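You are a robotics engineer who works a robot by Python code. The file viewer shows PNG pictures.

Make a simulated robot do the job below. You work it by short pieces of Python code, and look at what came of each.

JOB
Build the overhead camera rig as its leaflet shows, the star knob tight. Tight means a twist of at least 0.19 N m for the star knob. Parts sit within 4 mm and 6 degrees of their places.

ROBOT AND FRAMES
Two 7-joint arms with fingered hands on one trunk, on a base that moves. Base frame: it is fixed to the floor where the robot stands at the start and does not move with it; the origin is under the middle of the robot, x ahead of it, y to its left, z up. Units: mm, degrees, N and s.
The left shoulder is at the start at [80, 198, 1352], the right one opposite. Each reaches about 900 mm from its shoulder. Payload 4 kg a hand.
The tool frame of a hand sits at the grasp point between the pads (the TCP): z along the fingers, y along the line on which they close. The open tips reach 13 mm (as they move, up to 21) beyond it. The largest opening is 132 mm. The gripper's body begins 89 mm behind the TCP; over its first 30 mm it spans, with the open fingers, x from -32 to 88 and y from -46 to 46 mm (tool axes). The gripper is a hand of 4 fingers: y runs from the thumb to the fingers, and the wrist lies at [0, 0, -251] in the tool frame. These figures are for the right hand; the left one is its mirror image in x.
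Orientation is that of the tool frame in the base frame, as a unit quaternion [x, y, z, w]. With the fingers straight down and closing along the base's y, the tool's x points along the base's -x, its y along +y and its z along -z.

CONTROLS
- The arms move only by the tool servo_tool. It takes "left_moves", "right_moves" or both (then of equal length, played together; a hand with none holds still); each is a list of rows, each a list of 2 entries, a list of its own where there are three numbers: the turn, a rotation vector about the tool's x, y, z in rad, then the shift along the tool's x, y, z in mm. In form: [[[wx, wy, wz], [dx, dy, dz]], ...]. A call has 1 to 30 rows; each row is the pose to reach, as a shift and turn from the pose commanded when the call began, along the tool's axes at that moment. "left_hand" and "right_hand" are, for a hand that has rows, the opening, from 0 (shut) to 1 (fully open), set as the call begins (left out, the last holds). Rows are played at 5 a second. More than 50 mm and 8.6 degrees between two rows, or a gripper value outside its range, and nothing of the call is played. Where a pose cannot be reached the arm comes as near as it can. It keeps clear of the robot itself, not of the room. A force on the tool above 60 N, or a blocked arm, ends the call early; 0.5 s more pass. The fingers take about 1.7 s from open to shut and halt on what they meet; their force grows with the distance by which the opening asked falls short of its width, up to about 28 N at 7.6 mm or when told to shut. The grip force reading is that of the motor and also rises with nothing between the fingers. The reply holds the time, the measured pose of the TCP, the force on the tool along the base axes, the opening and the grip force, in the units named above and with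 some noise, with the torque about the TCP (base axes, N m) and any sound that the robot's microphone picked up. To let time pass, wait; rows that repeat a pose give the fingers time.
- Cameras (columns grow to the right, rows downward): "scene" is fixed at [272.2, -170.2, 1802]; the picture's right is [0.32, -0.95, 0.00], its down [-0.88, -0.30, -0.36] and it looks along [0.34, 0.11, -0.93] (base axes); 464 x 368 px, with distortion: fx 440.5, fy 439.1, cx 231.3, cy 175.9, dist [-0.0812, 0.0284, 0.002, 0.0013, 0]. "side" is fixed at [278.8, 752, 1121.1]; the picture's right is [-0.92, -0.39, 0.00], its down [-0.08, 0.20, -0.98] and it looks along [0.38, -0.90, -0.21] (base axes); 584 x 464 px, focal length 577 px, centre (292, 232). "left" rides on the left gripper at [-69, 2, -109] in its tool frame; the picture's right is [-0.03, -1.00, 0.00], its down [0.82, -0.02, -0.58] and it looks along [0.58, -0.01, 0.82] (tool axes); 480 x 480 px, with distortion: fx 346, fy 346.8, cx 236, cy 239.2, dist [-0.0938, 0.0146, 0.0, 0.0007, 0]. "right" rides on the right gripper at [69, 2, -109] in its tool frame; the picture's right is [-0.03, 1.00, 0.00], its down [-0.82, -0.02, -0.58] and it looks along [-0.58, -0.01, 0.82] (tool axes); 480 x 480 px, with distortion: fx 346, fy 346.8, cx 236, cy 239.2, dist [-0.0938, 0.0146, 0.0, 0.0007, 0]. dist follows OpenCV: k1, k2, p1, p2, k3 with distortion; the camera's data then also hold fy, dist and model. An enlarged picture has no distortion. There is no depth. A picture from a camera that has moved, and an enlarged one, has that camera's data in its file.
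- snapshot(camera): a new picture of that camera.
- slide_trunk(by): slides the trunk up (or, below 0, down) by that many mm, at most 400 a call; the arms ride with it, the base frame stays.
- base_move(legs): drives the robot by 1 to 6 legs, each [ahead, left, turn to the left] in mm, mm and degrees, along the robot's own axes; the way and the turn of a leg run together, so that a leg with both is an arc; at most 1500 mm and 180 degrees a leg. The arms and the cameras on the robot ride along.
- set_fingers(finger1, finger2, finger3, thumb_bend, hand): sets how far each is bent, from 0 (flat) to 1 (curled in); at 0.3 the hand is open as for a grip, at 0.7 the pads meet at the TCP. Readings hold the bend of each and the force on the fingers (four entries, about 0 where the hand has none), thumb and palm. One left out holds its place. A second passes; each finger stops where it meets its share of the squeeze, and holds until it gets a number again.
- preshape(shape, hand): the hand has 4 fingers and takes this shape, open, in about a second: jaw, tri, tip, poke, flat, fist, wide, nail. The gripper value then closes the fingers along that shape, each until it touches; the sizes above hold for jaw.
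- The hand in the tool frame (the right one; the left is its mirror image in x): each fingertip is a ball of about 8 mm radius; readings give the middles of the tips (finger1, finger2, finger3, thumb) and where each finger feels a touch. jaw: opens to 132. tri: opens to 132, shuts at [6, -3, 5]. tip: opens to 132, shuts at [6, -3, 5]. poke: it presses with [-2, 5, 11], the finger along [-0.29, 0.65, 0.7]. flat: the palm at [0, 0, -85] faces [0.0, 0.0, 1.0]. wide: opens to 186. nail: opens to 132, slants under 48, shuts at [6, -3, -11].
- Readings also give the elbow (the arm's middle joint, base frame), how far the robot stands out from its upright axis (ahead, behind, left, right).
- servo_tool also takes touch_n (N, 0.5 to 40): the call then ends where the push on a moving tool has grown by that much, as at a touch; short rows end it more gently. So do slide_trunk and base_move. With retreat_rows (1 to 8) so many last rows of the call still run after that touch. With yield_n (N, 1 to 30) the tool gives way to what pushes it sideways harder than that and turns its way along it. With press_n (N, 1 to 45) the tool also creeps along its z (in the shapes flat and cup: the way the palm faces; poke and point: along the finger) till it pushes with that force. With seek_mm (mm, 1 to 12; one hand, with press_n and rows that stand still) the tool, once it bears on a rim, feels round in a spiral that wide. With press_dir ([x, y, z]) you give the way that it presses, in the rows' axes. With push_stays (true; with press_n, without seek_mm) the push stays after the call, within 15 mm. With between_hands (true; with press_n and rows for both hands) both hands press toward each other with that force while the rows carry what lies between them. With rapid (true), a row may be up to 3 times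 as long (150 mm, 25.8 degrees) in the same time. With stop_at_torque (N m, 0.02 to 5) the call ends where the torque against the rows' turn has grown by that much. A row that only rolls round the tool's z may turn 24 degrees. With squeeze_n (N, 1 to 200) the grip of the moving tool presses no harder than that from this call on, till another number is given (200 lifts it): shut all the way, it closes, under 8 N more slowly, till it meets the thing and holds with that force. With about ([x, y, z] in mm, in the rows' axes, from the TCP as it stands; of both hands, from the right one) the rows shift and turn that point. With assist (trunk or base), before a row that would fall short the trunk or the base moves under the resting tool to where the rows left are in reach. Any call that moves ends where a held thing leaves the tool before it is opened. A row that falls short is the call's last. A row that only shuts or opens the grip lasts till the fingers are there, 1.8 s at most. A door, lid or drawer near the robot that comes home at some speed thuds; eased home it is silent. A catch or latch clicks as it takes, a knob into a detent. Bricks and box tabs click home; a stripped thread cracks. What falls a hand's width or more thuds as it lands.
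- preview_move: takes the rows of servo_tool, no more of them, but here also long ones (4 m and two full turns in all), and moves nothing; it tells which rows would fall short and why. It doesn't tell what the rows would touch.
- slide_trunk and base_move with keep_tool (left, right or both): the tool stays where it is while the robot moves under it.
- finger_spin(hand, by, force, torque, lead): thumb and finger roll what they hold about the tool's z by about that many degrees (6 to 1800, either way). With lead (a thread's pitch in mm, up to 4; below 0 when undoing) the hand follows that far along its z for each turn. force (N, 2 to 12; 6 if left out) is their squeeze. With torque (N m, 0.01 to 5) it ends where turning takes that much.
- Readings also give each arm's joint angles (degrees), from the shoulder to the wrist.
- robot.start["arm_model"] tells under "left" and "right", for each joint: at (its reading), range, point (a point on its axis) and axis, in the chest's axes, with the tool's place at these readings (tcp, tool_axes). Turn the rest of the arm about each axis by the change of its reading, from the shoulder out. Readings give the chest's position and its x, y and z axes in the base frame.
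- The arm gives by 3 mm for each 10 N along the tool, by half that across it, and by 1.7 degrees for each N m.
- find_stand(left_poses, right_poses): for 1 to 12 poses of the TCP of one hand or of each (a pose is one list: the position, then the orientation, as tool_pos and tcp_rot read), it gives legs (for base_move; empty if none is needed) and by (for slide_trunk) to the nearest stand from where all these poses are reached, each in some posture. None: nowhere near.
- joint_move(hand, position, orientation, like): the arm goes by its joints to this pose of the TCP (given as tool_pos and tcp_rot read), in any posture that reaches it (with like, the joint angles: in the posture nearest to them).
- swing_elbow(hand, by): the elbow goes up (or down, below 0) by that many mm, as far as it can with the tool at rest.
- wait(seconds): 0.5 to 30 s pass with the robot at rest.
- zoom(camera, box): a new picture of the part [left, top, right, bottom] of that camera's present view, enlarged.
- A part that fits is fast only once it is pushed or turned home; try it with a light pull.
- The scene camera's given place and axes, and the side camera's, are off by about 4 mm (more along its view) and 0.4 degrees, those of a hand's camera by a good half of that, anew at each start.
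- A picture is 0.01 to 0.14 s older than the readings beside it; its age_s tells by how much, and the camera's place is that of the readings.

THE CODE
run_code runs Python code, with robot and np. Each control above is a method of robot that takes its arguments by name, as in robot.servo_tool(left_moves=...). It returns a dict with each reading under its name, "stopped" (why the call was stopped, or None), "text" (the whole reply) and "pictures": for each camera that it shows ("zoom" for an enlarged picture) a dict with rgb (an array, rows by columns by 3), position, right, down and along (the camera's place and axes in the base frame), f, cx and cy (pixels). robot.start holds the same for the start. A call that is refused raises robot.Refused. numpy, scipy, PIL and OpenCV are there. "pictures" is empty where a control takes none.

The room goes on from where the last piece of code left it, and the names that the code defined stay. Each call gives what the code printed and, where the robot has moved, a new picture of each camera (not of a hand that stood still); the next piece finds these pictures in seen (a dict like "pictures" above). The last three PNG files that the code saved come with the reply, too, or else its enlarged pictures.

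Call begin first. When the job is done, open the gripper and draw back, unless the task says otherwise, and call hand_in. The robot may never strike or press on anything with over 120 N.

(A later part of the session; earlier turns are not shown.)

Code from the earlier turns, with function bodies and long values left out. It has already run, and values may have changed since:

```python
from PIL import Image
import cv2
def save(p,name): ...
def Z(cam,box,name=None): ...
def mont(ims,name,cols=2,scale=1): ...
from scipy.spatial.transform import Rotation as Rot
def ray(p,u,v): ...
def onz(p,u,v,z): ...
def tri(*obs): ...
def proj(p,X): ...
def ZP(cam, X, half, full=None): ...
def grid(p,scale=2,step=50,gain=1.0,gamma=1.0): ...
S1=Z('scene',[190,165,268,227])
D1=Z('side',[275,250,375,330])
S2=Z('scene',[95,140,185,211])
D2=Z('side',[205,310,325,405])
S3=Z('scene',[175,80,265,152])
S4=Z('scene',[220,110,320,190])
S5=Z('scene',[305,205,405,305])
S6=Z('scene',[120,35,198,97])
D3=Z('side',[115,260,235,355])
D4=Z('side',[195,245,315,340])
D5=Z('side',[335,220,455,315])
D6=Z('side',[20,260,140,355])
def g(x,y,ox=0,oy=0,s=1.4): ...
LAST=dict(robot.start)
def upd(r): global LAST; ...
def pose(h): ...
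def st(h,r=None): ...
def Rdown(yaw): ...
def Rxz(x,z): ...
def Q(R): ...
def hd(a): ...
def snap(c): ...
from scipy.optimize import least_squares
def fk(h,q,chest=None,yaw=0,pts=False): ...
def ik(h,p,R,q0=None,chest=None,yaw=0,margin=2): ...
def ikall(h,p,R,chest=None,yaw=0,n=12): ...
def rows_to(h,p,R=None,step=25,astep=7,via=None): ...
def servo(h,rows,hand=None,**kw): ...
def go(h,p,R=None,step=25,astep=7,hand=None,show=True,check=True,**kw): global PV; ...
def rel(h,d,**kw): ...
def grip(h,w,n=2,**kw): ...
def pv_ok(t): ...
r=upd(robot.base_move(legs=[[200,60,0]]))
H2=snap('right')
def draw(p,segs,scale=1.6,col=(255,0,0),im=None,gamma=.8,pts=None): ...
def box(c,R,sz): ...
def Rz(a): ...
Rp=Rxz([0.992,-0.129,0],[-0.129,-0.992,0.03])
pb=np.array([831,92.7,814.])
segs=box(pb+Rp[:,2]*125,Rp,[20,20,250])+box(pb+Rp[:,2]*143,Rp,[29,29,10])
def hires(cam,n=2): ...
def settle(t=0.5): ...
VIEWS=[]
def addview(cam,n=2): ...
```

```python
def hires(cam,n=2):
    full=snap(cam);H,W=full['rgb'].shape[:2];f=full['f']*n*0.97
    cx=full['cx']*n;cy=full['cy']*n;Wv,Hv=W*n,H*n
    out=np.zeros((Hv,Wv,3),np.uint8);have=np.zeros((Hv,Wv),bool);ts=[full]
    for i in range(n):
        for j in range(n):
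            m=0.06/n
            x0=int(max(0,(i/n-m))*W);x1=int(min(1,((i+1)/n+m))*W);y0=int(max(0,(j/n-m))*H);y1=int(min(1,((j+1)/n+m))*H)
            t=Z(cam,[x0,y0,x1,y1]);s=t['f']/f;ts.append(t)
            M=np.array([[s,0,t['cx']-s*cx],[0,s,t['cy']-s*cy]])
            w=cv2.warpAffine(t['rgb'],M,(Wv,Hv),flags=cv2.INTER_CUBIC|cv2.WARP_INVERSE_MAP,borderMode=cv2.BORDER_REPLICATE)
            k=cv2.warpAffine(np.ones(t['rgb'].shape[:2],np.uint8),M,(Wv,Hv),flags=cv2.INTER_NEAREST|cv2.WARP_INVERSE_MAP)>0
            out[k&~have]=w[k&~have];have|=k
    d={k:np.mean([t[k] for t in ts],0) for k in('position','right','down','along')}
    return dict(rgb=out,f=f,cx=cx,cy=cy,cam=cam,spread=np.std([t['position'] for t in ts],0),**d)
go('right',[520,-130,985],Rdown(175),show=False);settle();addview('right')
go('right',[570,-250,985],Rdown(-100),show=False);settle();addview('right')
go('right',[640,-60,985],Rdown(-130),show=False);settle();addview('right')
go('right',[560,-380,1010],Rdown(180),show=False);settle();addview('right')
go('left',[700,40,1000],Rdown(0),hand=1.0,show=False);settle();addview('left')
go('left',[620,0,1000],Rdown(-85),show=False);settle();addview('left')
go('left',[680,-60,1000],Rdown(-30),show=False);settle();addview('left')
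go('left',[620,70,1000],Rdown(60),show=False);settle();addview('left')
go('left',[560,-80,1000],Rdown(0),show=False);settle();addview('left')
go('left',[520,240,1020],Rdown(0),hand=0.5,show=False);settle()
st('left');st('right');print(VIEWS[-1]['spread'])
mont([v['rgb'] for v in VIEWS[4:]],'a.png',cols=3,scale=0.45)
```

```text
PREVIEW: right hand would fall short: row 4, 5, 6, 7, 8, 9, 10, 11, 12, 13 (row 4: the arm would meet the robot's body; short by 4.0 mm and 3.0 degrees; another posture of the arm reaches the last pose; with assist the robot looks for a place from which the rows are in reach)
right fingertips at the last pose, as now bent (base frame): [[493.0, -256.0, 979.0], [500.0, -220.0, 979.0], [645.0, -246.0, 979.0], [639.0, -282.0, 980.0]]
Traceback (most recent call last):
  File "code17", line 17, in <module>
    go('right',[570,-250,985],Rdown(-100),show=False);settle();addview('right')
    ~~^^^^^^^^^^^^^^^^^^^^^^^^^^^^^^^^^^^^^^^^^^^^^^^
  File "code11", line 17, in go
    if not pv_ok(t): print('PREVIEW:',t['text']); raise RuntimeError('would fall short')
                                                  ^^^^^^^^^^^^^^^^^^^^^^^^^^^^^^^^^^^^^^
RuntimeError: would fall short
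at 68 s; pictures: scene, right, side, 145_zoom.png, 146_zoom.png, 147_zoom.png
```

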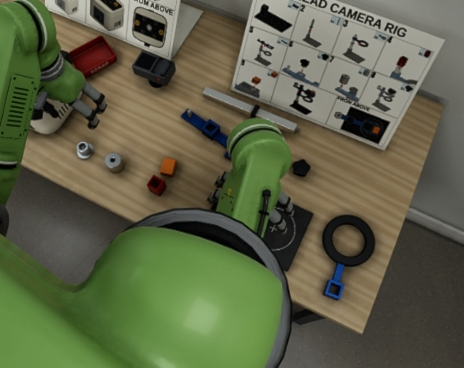

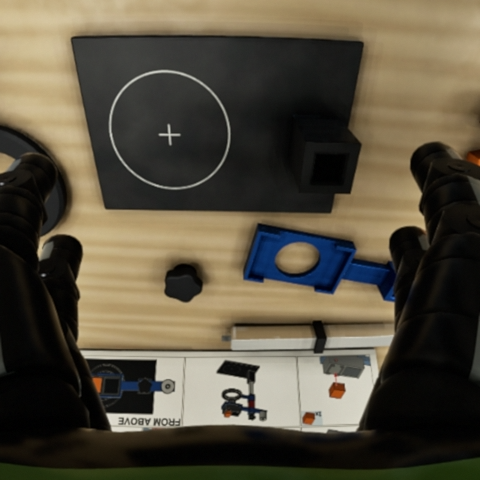

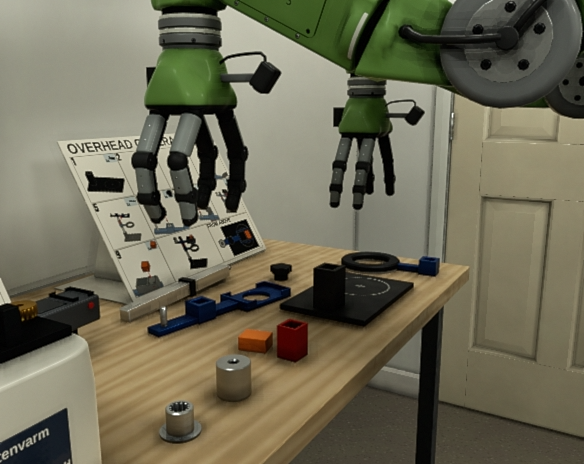

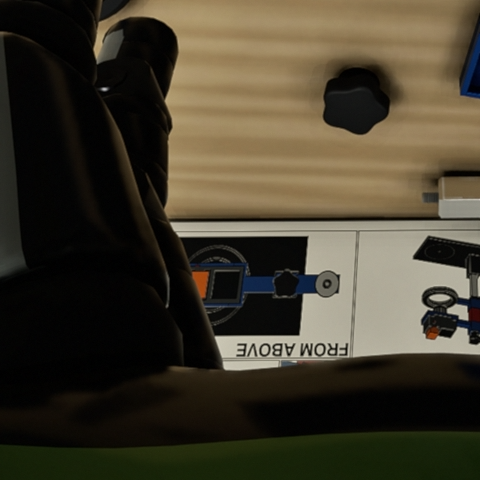

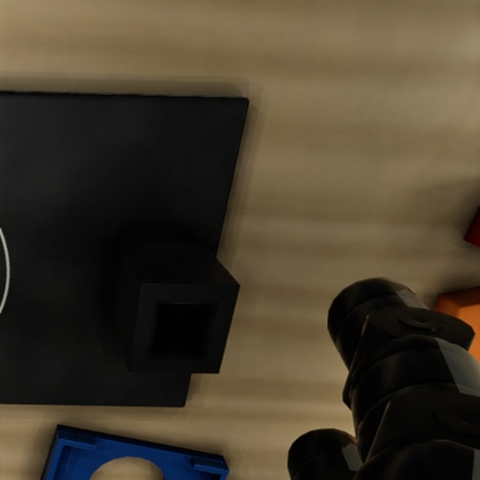

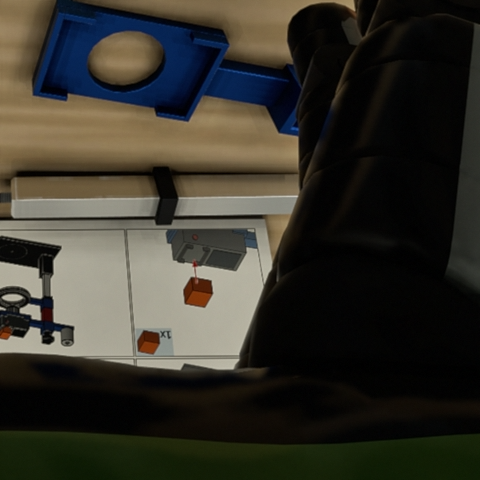

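```python
def tryview(h,p,hdg,**kw):
    try: go(h,p,Rdown(hdg),show=False,**kw);settle();addview(h);print('ok',h,p,LAST[h+'_joint angles'])
    except RuntimeError: pass
tryview('right',[660,-100,985],-130)
tryview('right',[640,-260,985],-90)
tryview('right',[640,-370,1010],-170)
tryview('left',[700,60,1000],0,hand=1.0)
tryview('left',[650,0,1000],-85)
tryview('left',[690,-40,1000],-30)
tryview('left',[650,70,1000],60)
tryview('left',[610,-30,1000],-10)
go('left',[590,260,1020],Rdown(0),hand=0.5,show=False);settle()
st('left');st('right');print(VIEWS[-1]['spread'])
mont([v['rgb'] for v in VIEWS[4:]],'a.png',cols=3,scale=0.45)
```

```text
ok right [660, -100, 985] [-5.6, -25.0, 73.8, 60.7, 125.6, 140.9, -9.0]
ok right [640, -260, 985] [19.1, -29.6, 83.5, 51.7, 131.0, 133.5, -68.4]
ok right [640, -370, 1010] [32.7, -11.5, 70.2, 52.9, 122.0, 145.3, -10.8]
  !! off by 3.2908965343808725
ok left [700, 60, 1000] [-24.8, 6.0, 42.9, 66.6, 113.8, 155.3, 48.8]
ok left [650, 0, 1000] [-34.8, -2.6, 57.9, 56.6, 121.6, 146.0, -18.5]
ok left [690, -40, 1000] [-35.9, 16.7, 36.5, 58.5, 121.5, 145.7, 37.5]
ok left [650, 70, 1000] [-26.7, -4.4, 46.1, 77.0, 104.7, 165.1, 101.3]
ok left [610, -30, 1000] [-41.2, -3.0, 52.6, 65.2, 114.8, 153.8, 56.0]
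left t 96.8 stop: None | pos [ 589.   259.9 1019.3] x [1.0, -0.006, 0.0] z [-0.0, -0.002, -1.0] 
   F [0.7, 0.2, -1.0] M [0.01, 0.0, 0.01] w 65.9 gf 0.0 ff [0.1, 0.0, 0.0, 0.0, 0.0, 0.0] q [0.8, -41.8, 78.5, 79.7, 111.6, 157.7, 20.6]
right t 96.8 stop: None | pos [ 641.6 -369.9 1012.1] x [-0.984, -0.177, -0.0] z [0.0, 0.0, -1.0] 
   F [0.4, 0.4, -0.5] M [0.03, 0.03, 0.02] w 132.0 gf 0.1 ff [0.0, 0.1, 0.0, 0.0, 0.1, 0.1] q [32.7, -11.5, 70.2, 52.9, 122.0, 145.3, -10.8]
[0. 0. 0.]
at 97 s; pictures: scene, right, left, side, a.png
```

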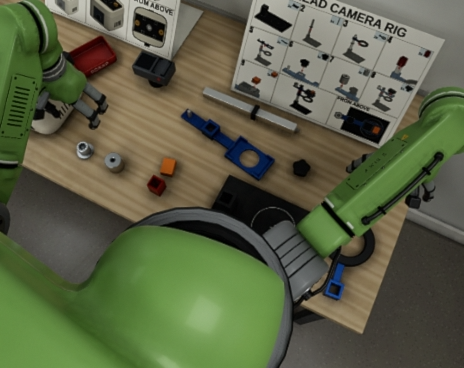

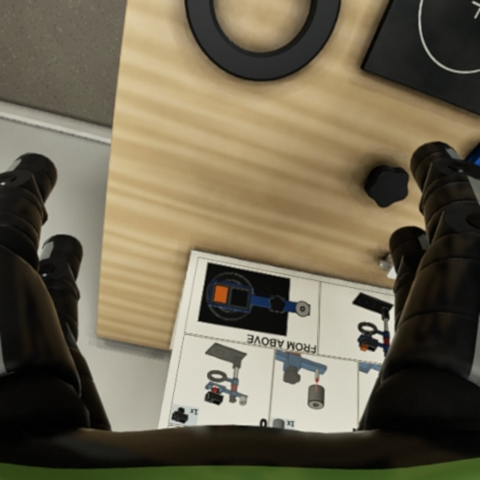

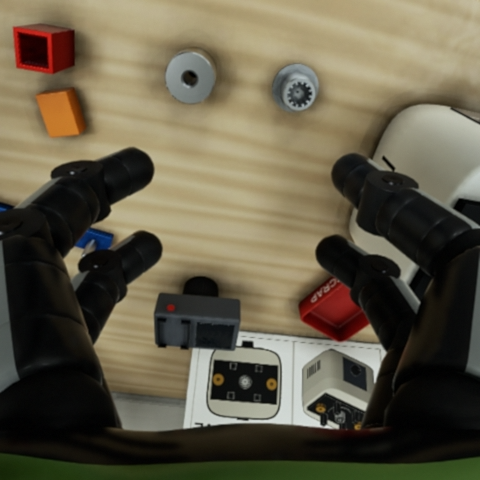

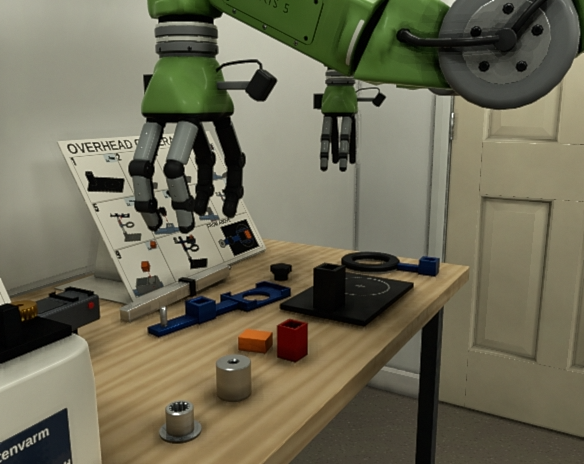

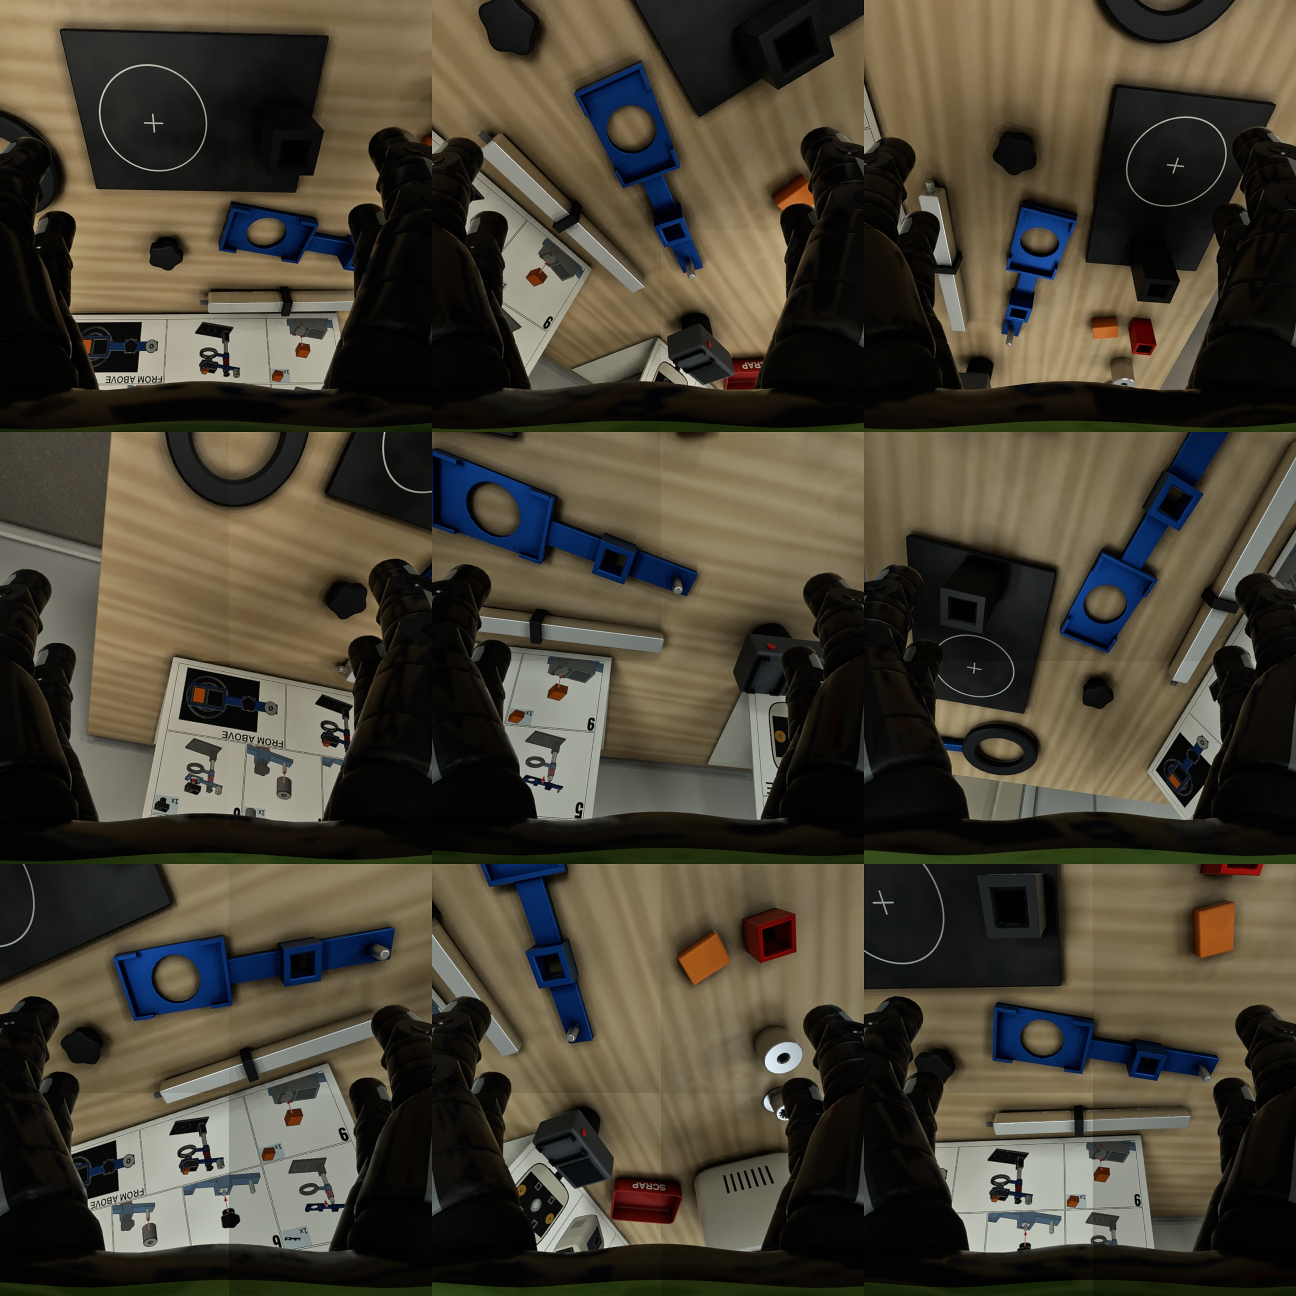

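```python
go('right',[600,-300,1020],Rdown(-150),show=False)
r=upd(robot.base_move(legs=[[-260,0,0]]));print(r['stopped'],r['robot x, y, heading'])
VS=addview('scene',4);VD=addview('side',3)
def ortho(v,X,ex,ey,half,res=0.4):
    n=int(round(half/res));t=np.arange(-n,n+1)*res
    a,b=np.meshgrid(t,t);P=X+a.reshape(-1,1)*ex+b.reshape(-1,1)*ey
    if ((P[0]-v['position'])@v['along'])<30: return None
    uv=proj(v,P).reshape(len(t),len(t),2).astype(np.float32)
    if 'gray' not in v: v['gray']=cv2.cvtColor(v['rgb'],cv2.COLOR_RGB2GRAY).astype(np.float32)
    return cv2.remap(v['gray'],uv[...,0],uv[...,1],cv2.INTER_LINEAR,borderMode=cv2.BORDER_CONSTANT)
L0=np.array([865.15,29,804]);L1=np.array([823.4,-387.1,804]);L2=np.array([969.24,-401.5,1067.4])
lx=(L1-L0)/np.linalg.norm(L1-L0);ly=L2-L1;ly-=lx*(lx@ly);ly/=np.linalg.norm(ly)
o=ortho(VS,L0+lx*210+ly*150,lx,-ly,220,0.5);o2=ortho(VIEWS[1],L0+lx*210+ly*150,lx,-ly,220,0.5)
mont([np.dstack([o]*3).astype(np.uint8),np.dstack([o2]*3).astype(np.uint8)],'a.png',scale=.75)
```

```text
None [-58.6, 60.3, 0.1]
at 101 s; pictures: scene, right, left, side, a.png
```

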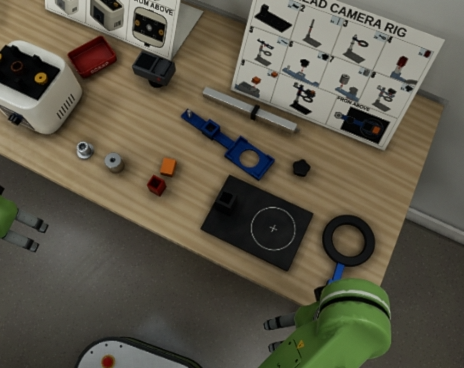

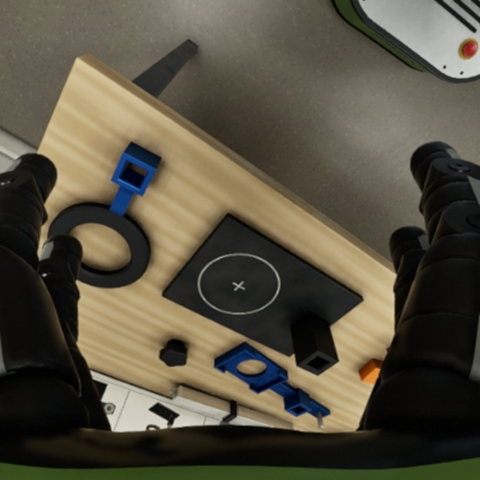

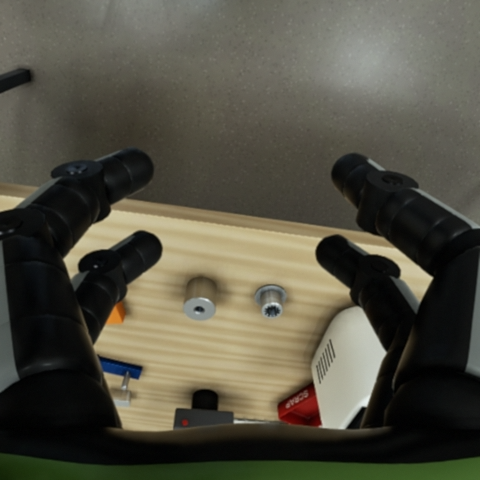

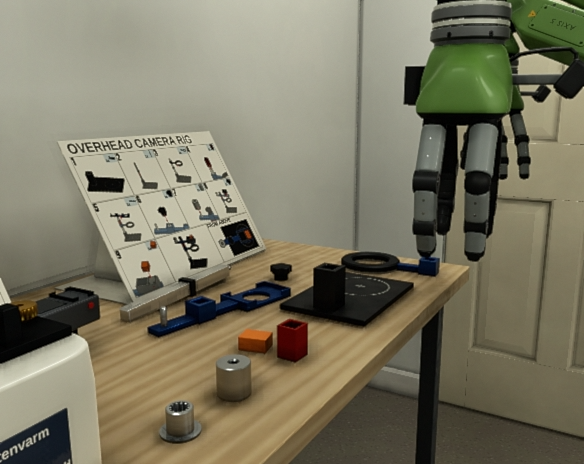

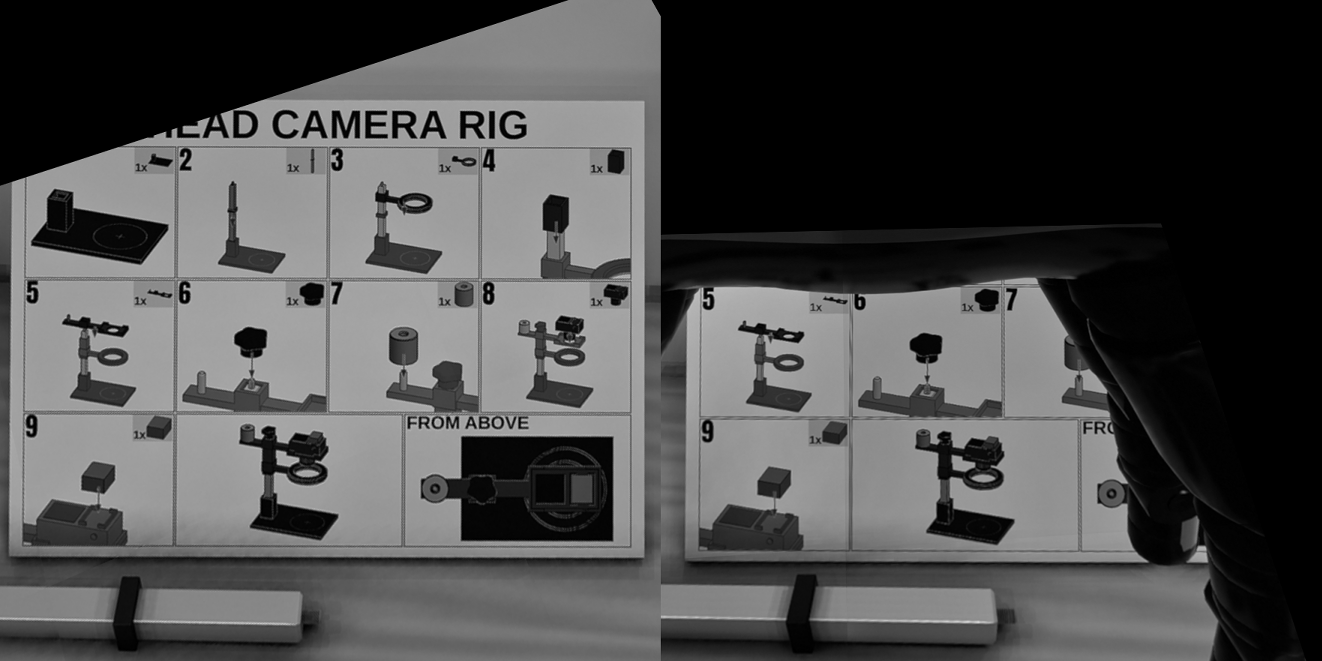

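```python
CAL={c:np.zeros(6) for c in('scene','side','left','right')}   # shift in camera axes (mm), turn in camera axes (rad)
def fix(v,cam=None,cal=None):
    cam=cam or v['cam'];c=(cal or CAL)[cam]
    if 'raw' in v: pos,A=v['raw']
    else:
        pos=np.array(v['position'],float);A=np.stack([v['right'],v['down'],v['along']],1).astype(float)
        U,_,Vt=np.linalg.svd(A);A=U@Vt
    B=A@Rot.from_rotvec(c[3:]).as_matrix()
    w=dict(v);w.update(raw=(pos,A),position=pos+A@c[:3],right=B[:,0],down=B[:,1],along=B[:,2],cam=cam);return w
for v in VIEWS: v['gray']=cv2.cvtColor(v['rgb'],cv2.COLOR_RGB2GRAY).astype(np.float32)
ex0=np.array([1.,0,0]);ey0=np.array([0,1.,0])
FE=[]
big=ortho(VS,L0+lx*210+ly*150,lx,ly,220,0.5)
mask=np.zeros(big.shape,np.uint8);mask[int((220-150+16)*2):int((220-150+255)*2),int((220-210+16)*2):int((220+210-16)*2)]=1
for c in cv2.goodFeaturesToTrack(cv2.GaussianBlur(big,(0,0),2),70,0.02,50,mask=mask,blockSize=15)[:,0]:
    FE.append(dict(X=L0+lx*(210+c[0]/2-220)+ly*(150+c[1]/2-220),ex=lx,ey=ly,h=14,w=1,n='leaf'))
Xc=onz(VS,*proj(VS,[545,-180,814]),814)
o=ortho(VS,Xc,ex0,ey0,25,0.4);o=cv2.GaussianBlur(o,(0,0),4);j,i=np.unravel_index(o.argmax(),o.shape)
Xc=Xc+ex0*(i*0.4-24.8)+ey0*(j*.4-24.8);print('cross',Xc)
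FE.append(dict(X=Xc,ex=ex0,ey=ey0,h=16,w=3,n='cross'))
FE.append(dict(X=Xc.copy(),ex=ex0,ey=ey0,h=52,w=3,n='circle'))
FE.append(dict(X=onz(S2,92,107,844),ex=ex0,ey=ey0,h=13,w=2,n='cw'))
FE.append(dict(X=np.mean([onz(S3,*g(*a),833) for a in[(251,283),(327,334),(266,400),(190,349)]],0),ex=ex0,ey=ey0,h=15,w=1,n='armsl'))
FE.append(dict(X=onz(S4,*g(840,315,650),809),ex=ex0,ey=ey0,h=27,w=1,n='hole'))
for f in FE: f['ref']=np.array(proj(VS,f['X']))
iS=[i for i,v in enumerate(VIEWS) if v is VS][0]
def match(rad,res=0.4):
    V=[fix(v) for v in VIEWS];obs=[]
    for k,f in enumerate(FE):
        o,d=ray(V[iS],*f['ref']);nn=np.cross(f['ex'],f['ey']);X=o+d*((f['X']-o)@nn)/(d@nn)
        T=ortho(V[iS],X,f['ex'],f['ey'],f['h'],res);T=cv2.GaussianBlur(T,(0,0),1.5)
        obs.append((k,iS,f['ref'],1.))
        for i,v in enumerate(V):
            if i==iS: continue
            dd=X-v['position']
            if dd@v['along']<50 or abs(dd@nn)/np.linalg.norm(dd)<0.25: continue
            u=proj(v,X)
            if not(0<u[0]<v['rgb'].shape[1] and 0<u[1]<v['rgb'].shape[0]): continue
            I=ortho(v,X,f['ex'],f['ey'],f['h']+rad,res)
            if I is None: continue
            I=cv2.GaussianBlur(I,(0,0),1.5)
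            c=cv2.matchTemplate(I,T,cv2.TM_CCOEFF_NORMED);j,i2=np.unravel_index(c.argmax(),c.shape)
            if c.max()<0.85 or min(j,i2)==0 or max(j,i2)==c.shape[0]-1: continue
            sx=(c[j,i2-1]-c[j,i2+1])/(2*(c[j,i2-1]+c[j,i2+1]-2*c[j,i2]));sy=(c[j-1,i2]-c[j+1,i2])/(2*(c[j-1,i2]+c[j+1,i2]-2*c[j,i2]))
            m=(c.shape[0]-1)/2;Y=X+f['ex']*(i2+sx-m)*res+f['ey']*(j+sy-m)*res
            obs.append((k,i,proj(v,Y),c.max()))
    return obs
from scipy.sparse import lil_matrix
cams=['scene','side','left','right']
def BA(obs,perview=True):
    nV=len(VIEWS);nF=len(FE);K=np.array([o[0] for o in obs]);I=np.array([o[1] for o in obs]);U=np.array([o[2] for o in obs]);W=np.array([FE[k]['w'] for k in K])
    raw=[fix(v)['raw'] for v in VIEWS];X0=np.array([f['X'] for f in FE]);ci=np.array([cams.index(v['cam']) for v in VIEWS])
    ff=np.array([v['f'] for v in VIEWS]);cc=np.array([[v['cx'],v['cy']] for v in VIEWS])
    P=np.array([r[0] for r in raw]);A=np.array([r[1] for r in raw])
    sig=np.array([[4,4,6,.007,.007,.007]]*2+[[2,2,3,.004,.004,.004]]*2)
    def geo(x):
        C=x[:24].reshape(4,6)*sig;E=x[24:24+6*nV].reshape(nV,6)*[.25,.25,.25,.001,.001,.001]*(ci>=2)[:,None];X=x[24+6*nV:].reshape(nF,3)+X0
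        c=C[ci]+E;B=A@Rot.from_rotvec(c[:,3:]).as_matrix();p=P+np.einsum('nij,nj->ni',A,c[:,:3])
        y=np.einsum('nij,ni->nj',B[I],X[K]-p[I]);return C,E,X,(y[:,:2]/y[:,2:]-(U-cc[I])/ff[I,None])*y[:,2:]
    def fun(x):
        C,E,X,e=geo(x);e=e*W[:,None]/0.3;n=np.linalg.norm(e,axis=1,keepdims=True)+1e-9
        e=e*np.sqrt(2*4*np.log1p(n*n/(2*4)))/n
        return np.r_[e.ravel(),x[:24+6*nV],0.02*x[24+6*nV:]]
    x0=np.zeros(24+6*nV+3*nF);x0[:24]=(np.array([CAL[c] for c in cams])/sig).ravel()
    s=least_squares(fun,x0,max_nfev=40);C,E,X,e=geo(s.x)
    for c,v in zip(cams,C): CAL[c]=v
    for f,x in zip(FE,X): f['X']=x
    n=np.linalg.norm(e,axis=1)
    print('obs',len(obs),'median res mm',np.median(n).round(2),'per view',[(int((I==i).sum()),float(np.median(n[I==i]).round(2)) if (I==i).any() else 0) for i in range(nV)])
    for c in cams: print(c,CAL[c][:3],np.degrees(CAL[c][3:]))
    print('view errs',np.c_[E[:,:3],np.degrees(E[:,3:])].std(0))
    for f in FE[-5:]: print(f['n'],f['X'],(K==FE.index(f) if False else 0))
    return E
obs=match(18);E=BA(obs)
```

```text
cross [ 539.05 -181.16  814.  ]
obs 282 median res mm 0.07 per view [(2, 0.08), (23, 0.08), (25, 0.08), (1, 0.05), (16, 0.07), (6, 0.22), (1, 0.05), (21, 0.06), (10, 0.08), (9, 0.08), (28, 0.09), (2, 0.06), (18, 0.08), (62, 0.06), (58, 0.07)]
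scene [3.01 2.76 7.33] [-0.07  0.27  0.19]
side [ 4.5  -2.1  -2.72] [-0.26  0.15  0.09]
left [-2.22  0.37 -2.92] [ 0.29  0.09 -0.01]
right [ 0.62 -0.65  0.5 ] [-0.28 -0.04  0.12]
view errs [0.18 0.13 0.19 0.04 0.05 0.02]
cross [ 538.58 -188.53  811.16] 0
circle [ 537.87 -188.48  813.8 ] 0
cw [569.59 219.06 838.59] 0
armsl [730.62  29.96 828.18] 0
hole [694.2  -82.38 797.4 ] 0
at 101 s; pictures: none, as the robot has not moved
```

```python
FE[-5]['X'][2]=FE[-4]['X'][2]=810;FE[-1]['X'][2]=804
PL=np.array([f['X'] for f in FE if f['n']=='leaf']);c0=np.median(PL,0);nn=np.linalg.svd(PL-PL.mean(0))[2][2];print('plane dev',np.abs((PL-PL.mean(0))@nn).max())
for it in range(2):
    obs=match(7);E=BA(obs)
for k in range(len(FE)-5,len(FE)):
    print(FE[k]['n'],[(o[1],round(float(o[3]),2),float(np.linalg.norm(proj(fix(VIEWS[o[1]]),FE[k]['X'])-o[2]).round(1))) for o in obs if o[0]==k])
```

```text
plane dev 0.22501814135707304
obs 283 median res mm 0.06 per view [(2, 0.07), (23, 0.07), (25, 0.08), (2, 0.03), (17, 0.08), (6, 0.17), (2, 0.03), (21, 0.06), (10, 0.08), (9, 0.06), (27, 0.07), (2, 0.08), (17, 0.08), (62, 0.04), (58, 0.05)]
scene [2.99 3.03 7.6 ] [-0.05  0.27  0.2 ]
side [ 4.27 -2.02 -2.71] [-0.27  0.17  0.09]
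left [-2.25  0.23 -2.78] [0.28 0.09 0.01]
right [ 0.64 -0.66  0.56] [-0.26 -0.04  0.13]
view errs [0.18 0.13 0.19 0.04 0.05 0.02]
cross [ 538.58 -188.52  811.01] 0
circle [ 538.63 -188.52  811.01] 0
cw [569.59 218.92 838.65] 0
armsl [730.73  29.75 828.17] 0
hole [694.04 -82.53 797.94] 0
obs 283 median res mm 0.06 per view [(2, 0.07), (23, 0.08), (25, 0.07), (2, 0.03), (17, 0.07), (6, 0.14), (2, 0.03), (21, 0.06), (10, 0.08), (9, 0.06), (27, 0.08), (2, 0.08), (17, 0.07), (62, 0.04), (58, 0.05)]
scene [2.87 3.07 7.63] [-0.05  0.28  0.2 ]
side [ 4.22 -1.94 -2.72] [-0.26  0.17  0.09]
left [-2.24  0.19 -2.77] [0.27 0.09 0.01]
right [ 0.67 -0.63  0.54] [-0.26 -0.05  0.13]
view errs [0.18 0.13 0.2  0.04 0.05 0.02]
cross [ 538.58 -188.51  811.  ] 0
circle [ 538.62 -188.5   811.  ] 0
cw [569.59 218.92 838.62] 0
armsl [730.71  29.76 828.17] 0
hole [693.98 -82.59 798.22] 0
cross [(13, 1.0, 0.0), (3, 0.98, 2.3), (4, 0.98, 0.7), (6, 0.99, 1.9), (9, 0.98, 0.7), (12, 0.96, 1.3), (14, 0.92, 0.0)]
circle [(13, 1.0, 0.0), (3, 0.91, 2.2), (4, 0.94, 0.7), (6, 0.94, 1.9)]
cw [(13, 1.0, 0.0), (11, 0.95, 0.6)]
armsl [(13, 1.0, 0.2), (1, 0.89, 0.3), (5, 0.87, 0.4), (8, 0.89, 0.6), (9, 0.88, 1.4), (10, 0.93, 3.7), (11, 0.93, 1.2), (12, 0.94, 2.0)]
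hole [(13, 1.0, 0.4), (1, 0.98, 1.2), (2, 0.95, 0.6), (4, 0.98, 1.6), (5, 0.99, 1.1), (8, 0.93, 2.1), (9, 0.94, 0.5), (10, 0.96, 2.7), (12, 0.98, 1.0)]
at 101 s; pictures: none, as the robot has not moved
```

```python
_Z=Z
def Z(cam,box,name=None):
    p=robot.zoom(camera=cam,box=[int(b) for b in box])['pictures']['zoom'];p['cam']=cam
    return p
for p_ in(S1,S2,S3,S4,S5,S6): p_['cam']='scene'
for p_ in(D1,D2,D3,D4,D5,D6): p_['cam']='side'
s1,s2,s3,s4,s5,s6,d1,d2,d3,d4,d5,d6=[fix(p_) for p_ in(S1,S2,S3,S4,S5,S6,D1,D2,D3,D4,D5,D6)]
def sq(P):
    P=np.array(P);c=P.mean(0);e=[P[(i+1)%4]-P[i] for i in range(4)]
    a=np.degrees(np.angle(sum(np.exp(4j*np.arctan2(v[1],v[0])) for v in e)))/4
    print('  centre',c,'sides',np.array([np.linalg.norm(v) for v in e]),'yaw %.2f'%a);return c,a
def T4(s,d,prs):
    o=[tri((s,*a),(d,*b)) for a,b in prs];print('  res',np.array([x[1][0] for x in o]),'z',np.array([x[0][2] for x in o]));return sq([x[0] for x in o])
print('socket');T4(s1,d1,[((193,131),(225,104)),((281,168),(289,72)),((235,252),(411,90)),((147,214),(349,124))])
print('red');T4(s2,d2,[((303,183),(349,76)),((357,213),(412,43)),((322,264),(501,64)),((267,235),(441,95))]);print(tri((s2,336,295),(d2,501,219)))
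print('orange');T4(s2,d2,[((357,96),(162,133)),((418,108),(201,94)),((399,183),(329,108)),((336,170),(295,147))])
print('armsl');T4(s3,d3,[(g(*a),b) for a,b in[((251,283),(340,201)),((327,334),(422,177)),((266,400),(490,198)),((190,349),(407,223))]])
print('pin',tri((s3,*g(103,223)),(d3,235,231)))
print('cradle');T4(s4,d4,[(g(*a,650),(b[0]-584,b[1])) for a,b in[((783,169),(707,243)),((1004,323),(920,176)),((900,452),(1051,209)),((678,295),(836,286))]])
print('ringsl');T4(s5,d5,[(g(*a,0,524),(b[0],b[1]-464)) for a,b in [((190,907),(406,657)),((267,936),(428,641)),((247,1004),(510,649)),((169,975),(490,666))]])
print('ring',tri((s5,*g(287,700,0,524)),(d5,173,644-464)))
print('knob',tri((s4,*g(1178,372,650)),(d4,1003-584,100)),'cw',tri((s2,92,107),(d2,138,251)))
print('post')
for a,b in [((226,52),(25,238)),((200,92),(70,250)),((583,179),(308,93)),((610,190),(330,86)),((574,251),(391,93))]:
    print(tri((s3,*g(*a)),(d3,*b)))
print('post top',tri((s4,*g(1127,135,650)),(d4,749-584,100)),tri((s4,*g(1165,136,650)),(d4,754-584,113)))
V=[fix(v) for v in VIEWS]
def crop(v,X,half_mm,out=440):
    # sub-picture about X, as a camera of its own
    u=proj(v,X);d=(np.array(X)-v['position'])@v['along'];h=half_mm*v['f']/d;s=out/(2*h)
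    M=np.array([[s,0,out/2-s*u[0]],[0,s,out/2-s*u[1]]])
    w={k:v[k] for k in('position','right','down','along')}
    w.update(rgb=cv2.warpAffine(v['rgb'],M,(out,out),flags=cv2.INTER_CUBIC),f=v['f']*s,cx=v['cx']*s+M[0,2],cy=v['cy']*s+M[1,2]);return w
```

```text
socket
  res [0.2  1.11 1.5  0.54] z [875.39 875.85 876.28 875.54]
  centre [555.72 -69.51 875.77] sides [36.14 37.09 35.91 36.8 ] yaw -8.04
red
  res [0.13 0.03 0.36 0.12] z [843.11 843.17 843.49 844.3 ]
  centre [547.07  99.4  843.52] sides [29.29 28.68 29.02 29.35] yaw -11.12
(array([530.02,  88.27, 798.84]), array([0.53, 0.53]))
orange
  res [0.07 0.08 0.08 0.03] z [817.69 817.6  817.34 818.02]
  centre [603.66  93.62 817.66] sides [29.82 38.42 30.3  38.62] yaw 6.91
armsl
  res [0.06 0.31 0.83 0.17] z [828.09 827.72 828.56 828.83]
  centre [730.22  29.67 828.3 ] sides [32.99 33.13 32.91 33.04] yaw -19.06
pin (array([752.51,  93.87, 836.16]), array([0.21, 0.21]))
cradle
  res [0.09 0.05 0.3  0.77] z [813.51 813.17 814.56 813.08]
  centre [690.06 -83.46 813.58] sides [103.8   65.53 103.82  64.98] yaw -19.34
ringsl
  res [0.6  0.17 1.86 1.01] z [829.32 827.96 828.58 829.71]
  centre [ 447.64 -352.82  828.89] sides [33.88 31.44 33.83 31.55] yaw -2.98
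ring (array([ 565.73, -357.44,  819.38]), array([0.3, 0.3]))
knob (array([ 699.72, -209.76,  825.39]), array([0.15, 0.15])) cw (array([569.62, 218.91, 838.69]), array([0.14, 0.14]))
post
(array([841.2 ,  81.58, 817.36]), array([0.23, 0.23]))
(array([822.09,  84.53, 817.36]), array([0.76, 0.76]))
(array([826.92, -56.33, 827.24]), array([0.04, 0.04]))
(array([825.09, -66.79, 827.35]), array([0.49, 0.49]))
(array([796.85, -62.37, 829.4 ]), array([0.65, 0.65]))
post top (array([ 787.  , -165.81,  827.14]), array([0.46, 0.46])) (array([ 794.44, -180.11,  817.97]), array([1.05, 1.05]))
at 101 s; pictures: none, as the robot has not moved
```

```python
from scipy.ndimage import map_coordinates
def ebox(c,R,sz,skip=()):
    # edges of a box with the normals of both adjoining faces
    c=np.array(c,float);h=np.array(sz,float)/2;E=[]
    for ax in range(3):
        i,j=(ax+1)%3,(ax+2)%3
        for a in(1,-1):
            for b in(1,-1):
                if (i,a) in skip or (j,b) in skip: continue
                m=c+R[:,i]*a*h[i]+R[:,j]*b*h[j]
                E.append((m-R[:,ax]*h[ax],m+R[:,ax]*h[ax],[R[:,i]*a,R[:,j]*b]))
    return E
def eloop(P,n): return [(P[i],P[(i+1)%len(P)],[n]) for i in range(len(P))]
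def erect(c,R,a,b,n=None): return eloop([np.array(c)+R@[x*a/2,y*b/2,0] for x,y in[(1,1),(1,-1),(-1,-1),(-1,1)]],R[:,2] if n is None else n)
def ecirc(c,R,r,n=None,N=24): return eloop([np.array(c)+R@[r*np.cos(t),r*np.sin(t),0] for t in np.arange(N)*2*np.pi/N],R[:,2] if n is None else n)
def vis(v,E): return [k for k,(a,b,ns) in enumerate(E) if any(((v['position']-(a+b)/2)@n)>0.03*np.linalg.norm(v['position']-a) for n in ns)]
def efit(model,x0,views,rads=(3,1.5,1),free=None,ds=2.5,gmin=2.0,prior=None,quiet=False):
    x=np.array(x0,float);free=list(range(len(x))) if free is None else free
    ims=[cv2.GaussianBlur((255*(v['rgb']/255.)**0.6).astype(np.float32),(0,0),1.0) for v in views]
    for rad in rads:
        E=model(x);O=[]
        for vi,v in enumerate(views):
            K=[];T=[];U=[];N=[];S=[]
            for k in vis(v,E):
                a,b,_=E[k];L=np.linalg.norm(b-a);n=int(max(1,min(30,L/ds)));t=(np.arange(n)+.5)/n
                if L>8: t=(1.5+t*(L-3))/L
                dep=((a+b)/2-v['position'])@v['along']
                if min((a-v['position'])@v['along'],(b-v['position'])@v['along'])<20: continue
                u=np.atleast_2d(proj(v,a+t[:,None]*(b-a)));d=proj(v,b)-proj(v,a)
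                if np.linalg.norm(d)<2: continue
                d/=np.linalg.norm(d);nr=np.array([-d[1],d[0]]);s=v['f']/dep;r=max(2.,rad*s);o=np.arange(-r,r+.01,.5)
                H,W=v['rgb'].shape[:2]
                for tt,uu in zip(t,u):
                    if not(r+3<uu[0]<W-r-3 and r+3<uu[1]<H-r-3): continue
                    pr=0
                    for al in(-2,0,2):
                        q=uu+o[:,None]*nr+al*d;pr=pr+np.stack([map_coordinates(ims[vi][...,c],[q[:,1],q[:,0]],order=1) for c in range(3)],1)/3
                    gr=np.linalg.norm(np.gradient(pr,.5,axis=0),axis=1)/1.7;j=np.argmax(gr*np.exp(-.5*(o/r)**2))
                    if gr[j]<gmin or j in(0,len(o)-1) or gr[j]<gr[j-1]*.97 or gr[j]<gr[j+1]*.97: continue
                    den=gr[j-1]+gr[j+1]-2*gr[j];sub=np.clip((gr[j-1]-gr[j+1])/(2*den),-1,1) if den<0 else 0
                    K.append(k);T.append(tt);U.append(uu+nr*(o[j]+.5*sub));N.append(nr);S.append(s)
            if K: O.append((v,np.array(K),np.array(T),np.array(U),np.array(N),np.array(S)))
        xs=x.copy()
        def fun(y):
            xs[free]=y;E=model(xs);A=np.array([e[0] for e in E]);B=np.array([e[1] for e in E])
            r=[((np.atleast_2d(proj(v,A[K]+T[:,None]*(B[K]-A[K])))-U)*N).sum(1)/S for v,K,T,U,N,S in O]
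            return np.concatenate(r+[0.02*(y-np.array(x0)[free])])
        s=least_squares(fun,x[free],loss='cauchy',f_scale=max(.25,rad/5));x[free]=s.x
    if not quiet: print('fit',x,'n',len(s.fun),'med',np.median(np.abs(s.fun)).round(2))
    return x
def showE(v,E,X=None,half=None,out=440,gamma=.7,col=(255,0,0)):
    w=crop(v,X,half,out) if X is not None else v
    im=(255*(w['rgb']/255.)**gamma).astype(np.uint8)
    return draw(w,[[E[k][0],E[k][1]] for k in vis(w,E)],1,col,im=im)
def Rzyx(a,b,c): return Rot.from_euler('ZYX',[a,b,c],degrees=True).as_matrix()
def post_model(p,R,w=20,L=250,c0=139,cl=10,cw=29):  # p: bottom centre, R z along post
    z=R[:,2]
    return ebox(p+z*L/2,R,[w,w,L])+ebox(p+z*(c0+cl/2),R,[cw,cw,cl])
def m_post(x):
    R=Rzyx(x[3],-x[4],x[5])@np.array([[0,0,1],[1,0,0],[0,1,0.]]);return post_model(x[:3],R,*x[6:])
xp=efit(m_post,[831.6,83.5,808.7,-97.6,1.7,0,20,252,140,10,29],[V[i] for i in(0,1,4,5,8,9,10,12,13,14)])
def m_sock(x):
    R=Rz(x[3]);return ebox([x[0],x[1],(x[2]+811)/2],R,[x[4],x[4],x[2]-811],skip=[(2,-1)])+erect(x[:3],R,x[5],x[5])
xs=efit(m_sock,[555.7,-69.5,875.8,-8,36.4,24],[V[i] for i in(4,5,6,9,12,13,14)],rads=(2,1,.7),gmin=1)
mont([showE(V[i],m_post(xp),X,h) for i,X,h in[(0,[820,0,815],100),(1,[800,-120,815],70),(14,[820,0,815],70)]]+[showE(V[i],m_sock(xs),xs[:3],35,gamma=.45) for i in(5,12,14)],'a.png',cols=3)
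```

```text
fit [832.46  83.2  807.93 -98.12   2.12   1.74  20.15 253.52 138.99  11.01  29.31] n 1240 med 0.2
fit [555.12 -70.   875.43  -7.9   37.49  24.04] n 821 med 0.15
at 101 s; pictures: a.png
```

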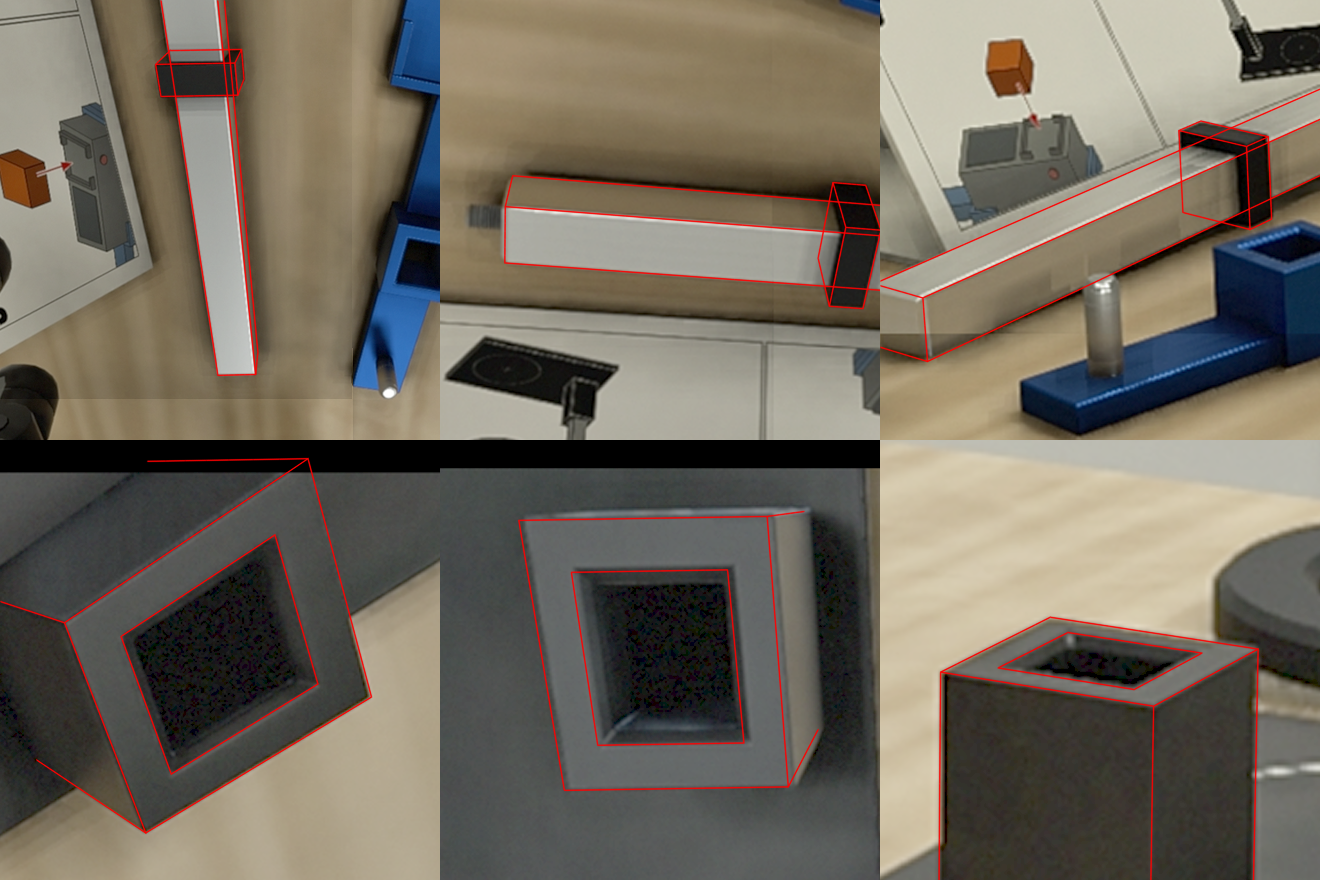

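```python
go('right',[400,-200,1020],Rdown(-98.1),hand=0.3,show=False)
r=upd(robot.base_move(legs=[[270,0,0]]));print(r['stopped'],r['robot x, y, heading'])
upd(robot.slide_trunk(by=-20))
u=Rzyx(-98.1,-2.0,0)[:,0];print(u)
Rg=Rxz(u,np.cross(u,np.cross([0,0,-1.],u)));print(Rg)
pg=np.array([832.5,83.2,808.3])+u*103-Rg[:,2]*5;print(pg)
go('right',pg+[-35,0,130],Rg,show=False)
go('right',pg+[-8,0,60],Rg,step=15,show=False)
go('right',pg+[0,0,30],Rg,step=8);settle();st('right')
```

```text
None [213.8, 56.4, 0.0]
[-0.14 -0.99  0.03]
[[-0.14 -0.99 -0.  ]
 [-0.99  0.14 -0.03]
 [ 0.03  0.   -1.  ]]
[818.02 -18.54 816.89]
right t 112.9 stop: None | pos [817.3 -16.5 847.7] x [-0.144, -0.989, 0.032] z [-0.014, -0.03, -0.999] 
   F [-0.4, 0.1, -0.1] M [0.02, 0.01, -0.01] w 39.3 gf 0.1 ff [0.0, 0.0, 0.0, 0.0, 0.1, 0.1] q [-13.7, 31.3, 22.2, 29.7, 147.0, 101.4, -9.3]
right t 113.4 stop: None | pos [817.5 -16.5 847.7] x [-0.144, -0.989, 0.033] z [-0.009, -0.032, -0.999] 
   F [0.6, 0.2, 0.0] M [-0.04, 0.02, 0.0] w 39.3 gf 0.1 ff [0.0, 0.0, 0.1, 0.1, 0.0, 0.1] q [-13.7, 31.3, 22.2, 29.7, 147.0, 101.3, -9.3]
at 113 s; pictures: scene, right, left, side
```

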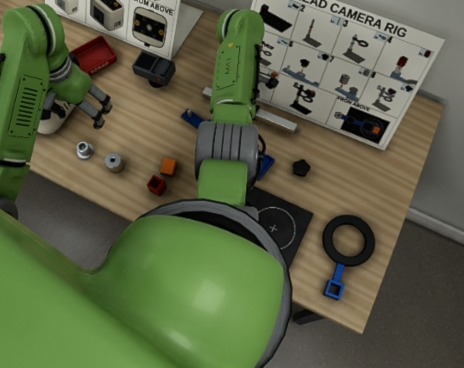

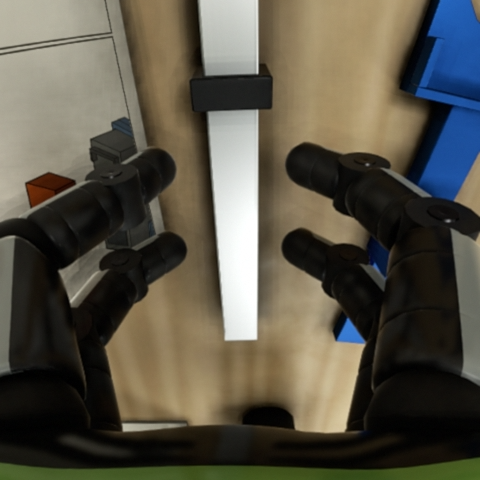

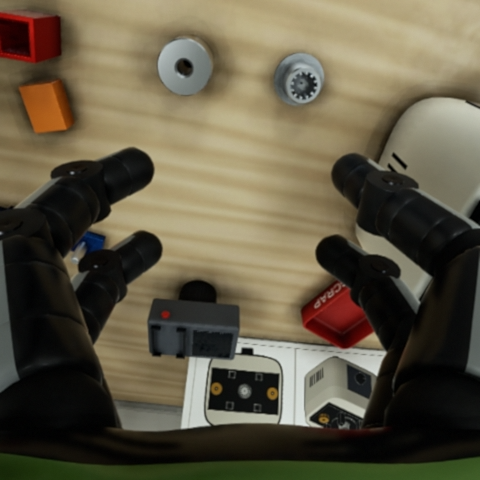

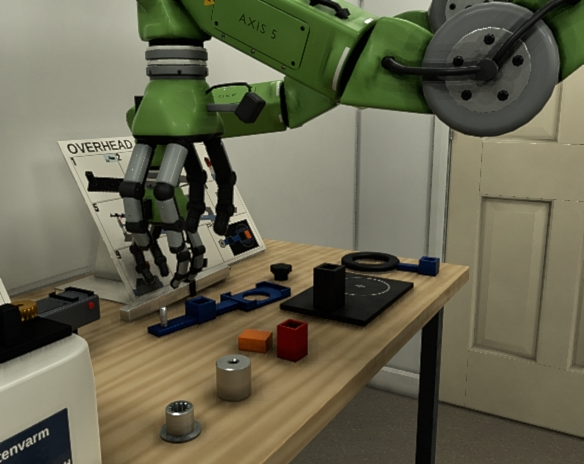

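```python
def mpose(h,n=1):
    return pose(h)
def fine(h,p,R=None,tol=0.5,atol=0.25,it=4,gain=0.9,**kw):
    R=pose(h)[1] if R is None else R;p=np.array(p,float)
    for k in range(it):
        p0,R0=pose(h);d=p-p0;w=Rot.from_matrix(R0.T@R).as_rotvec()
        if np.linalg.norm(d)<tol and np.degrees(np.linalg.norm(w))<atol: break
        n=int(max(1,np.ceil(np.linalg.norm(d)/5),np.ceil(np.degrees(np.linalg.norm(w))/3)))
        rows=[[(w*gain*i/n).tolist(),(R0.T@d*gain*i/n).tolist()] for i in range(1,n+1)]
        r=servo(h,rows+[rows[-1]]*2,**kw)
        if r['stopped']: print('stopped',r['stopped']);break
    p0,R0=pose(h);print('fine',k,'err',p0-p,np.degrees(Rot.from_matrix(R0@R.T).as_rotvec()))
fine('right',pg+[0,0,28],Rg)
r=go('right',pg+[0,0,2],Rg,step=4,touch_n=4)
if not r['stopped']:
    fine('right',pg,Rg,touch_n=4);st('right')
    save(hires('right',2),'a.png')
```

```text
fine 3 err [-0.12  0.04 -0.09] [-0.2  -0.05 -0.34]
right t 118.1 stop: None | pos [817.8 -18.5 818.9] x [-0.135, -0.99, 0.03] z [-0.006, -0.029, -1.0] 
   F [-0.2, -0.5, 0.6] M [0.0, -0.04, -0.07] w 39.3 gf 0.0 ff [0.0, 0.0, 1.1, 0.0, 0.0, 0.1] q [-13.6, 35.8, 14.9, 27.0, 150.2, 93.8, -6.4]
fine 3 err [-0.82  0.64 -1.09] [-0.36 -0.04 -0.09]
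right t 122.0 stop: None | pos [817.2 -17.9 815.8] x [-0.142, -0.989, 0.041] z [-0.004, -0.041, -0.999] 
   F [-0.1, 0.3, 1.4] M [0.03, 0.01, 0.0] w 39.5 gf 0.1 ff [0.0, 0.0, 0.0, 0.0, 0.0, 0.0] q [-13.9, 35.5, 14.7, 27.2, 149.9, 93.3, -5.4]
at 122 s; pictures: scene, right, side, a.png
```

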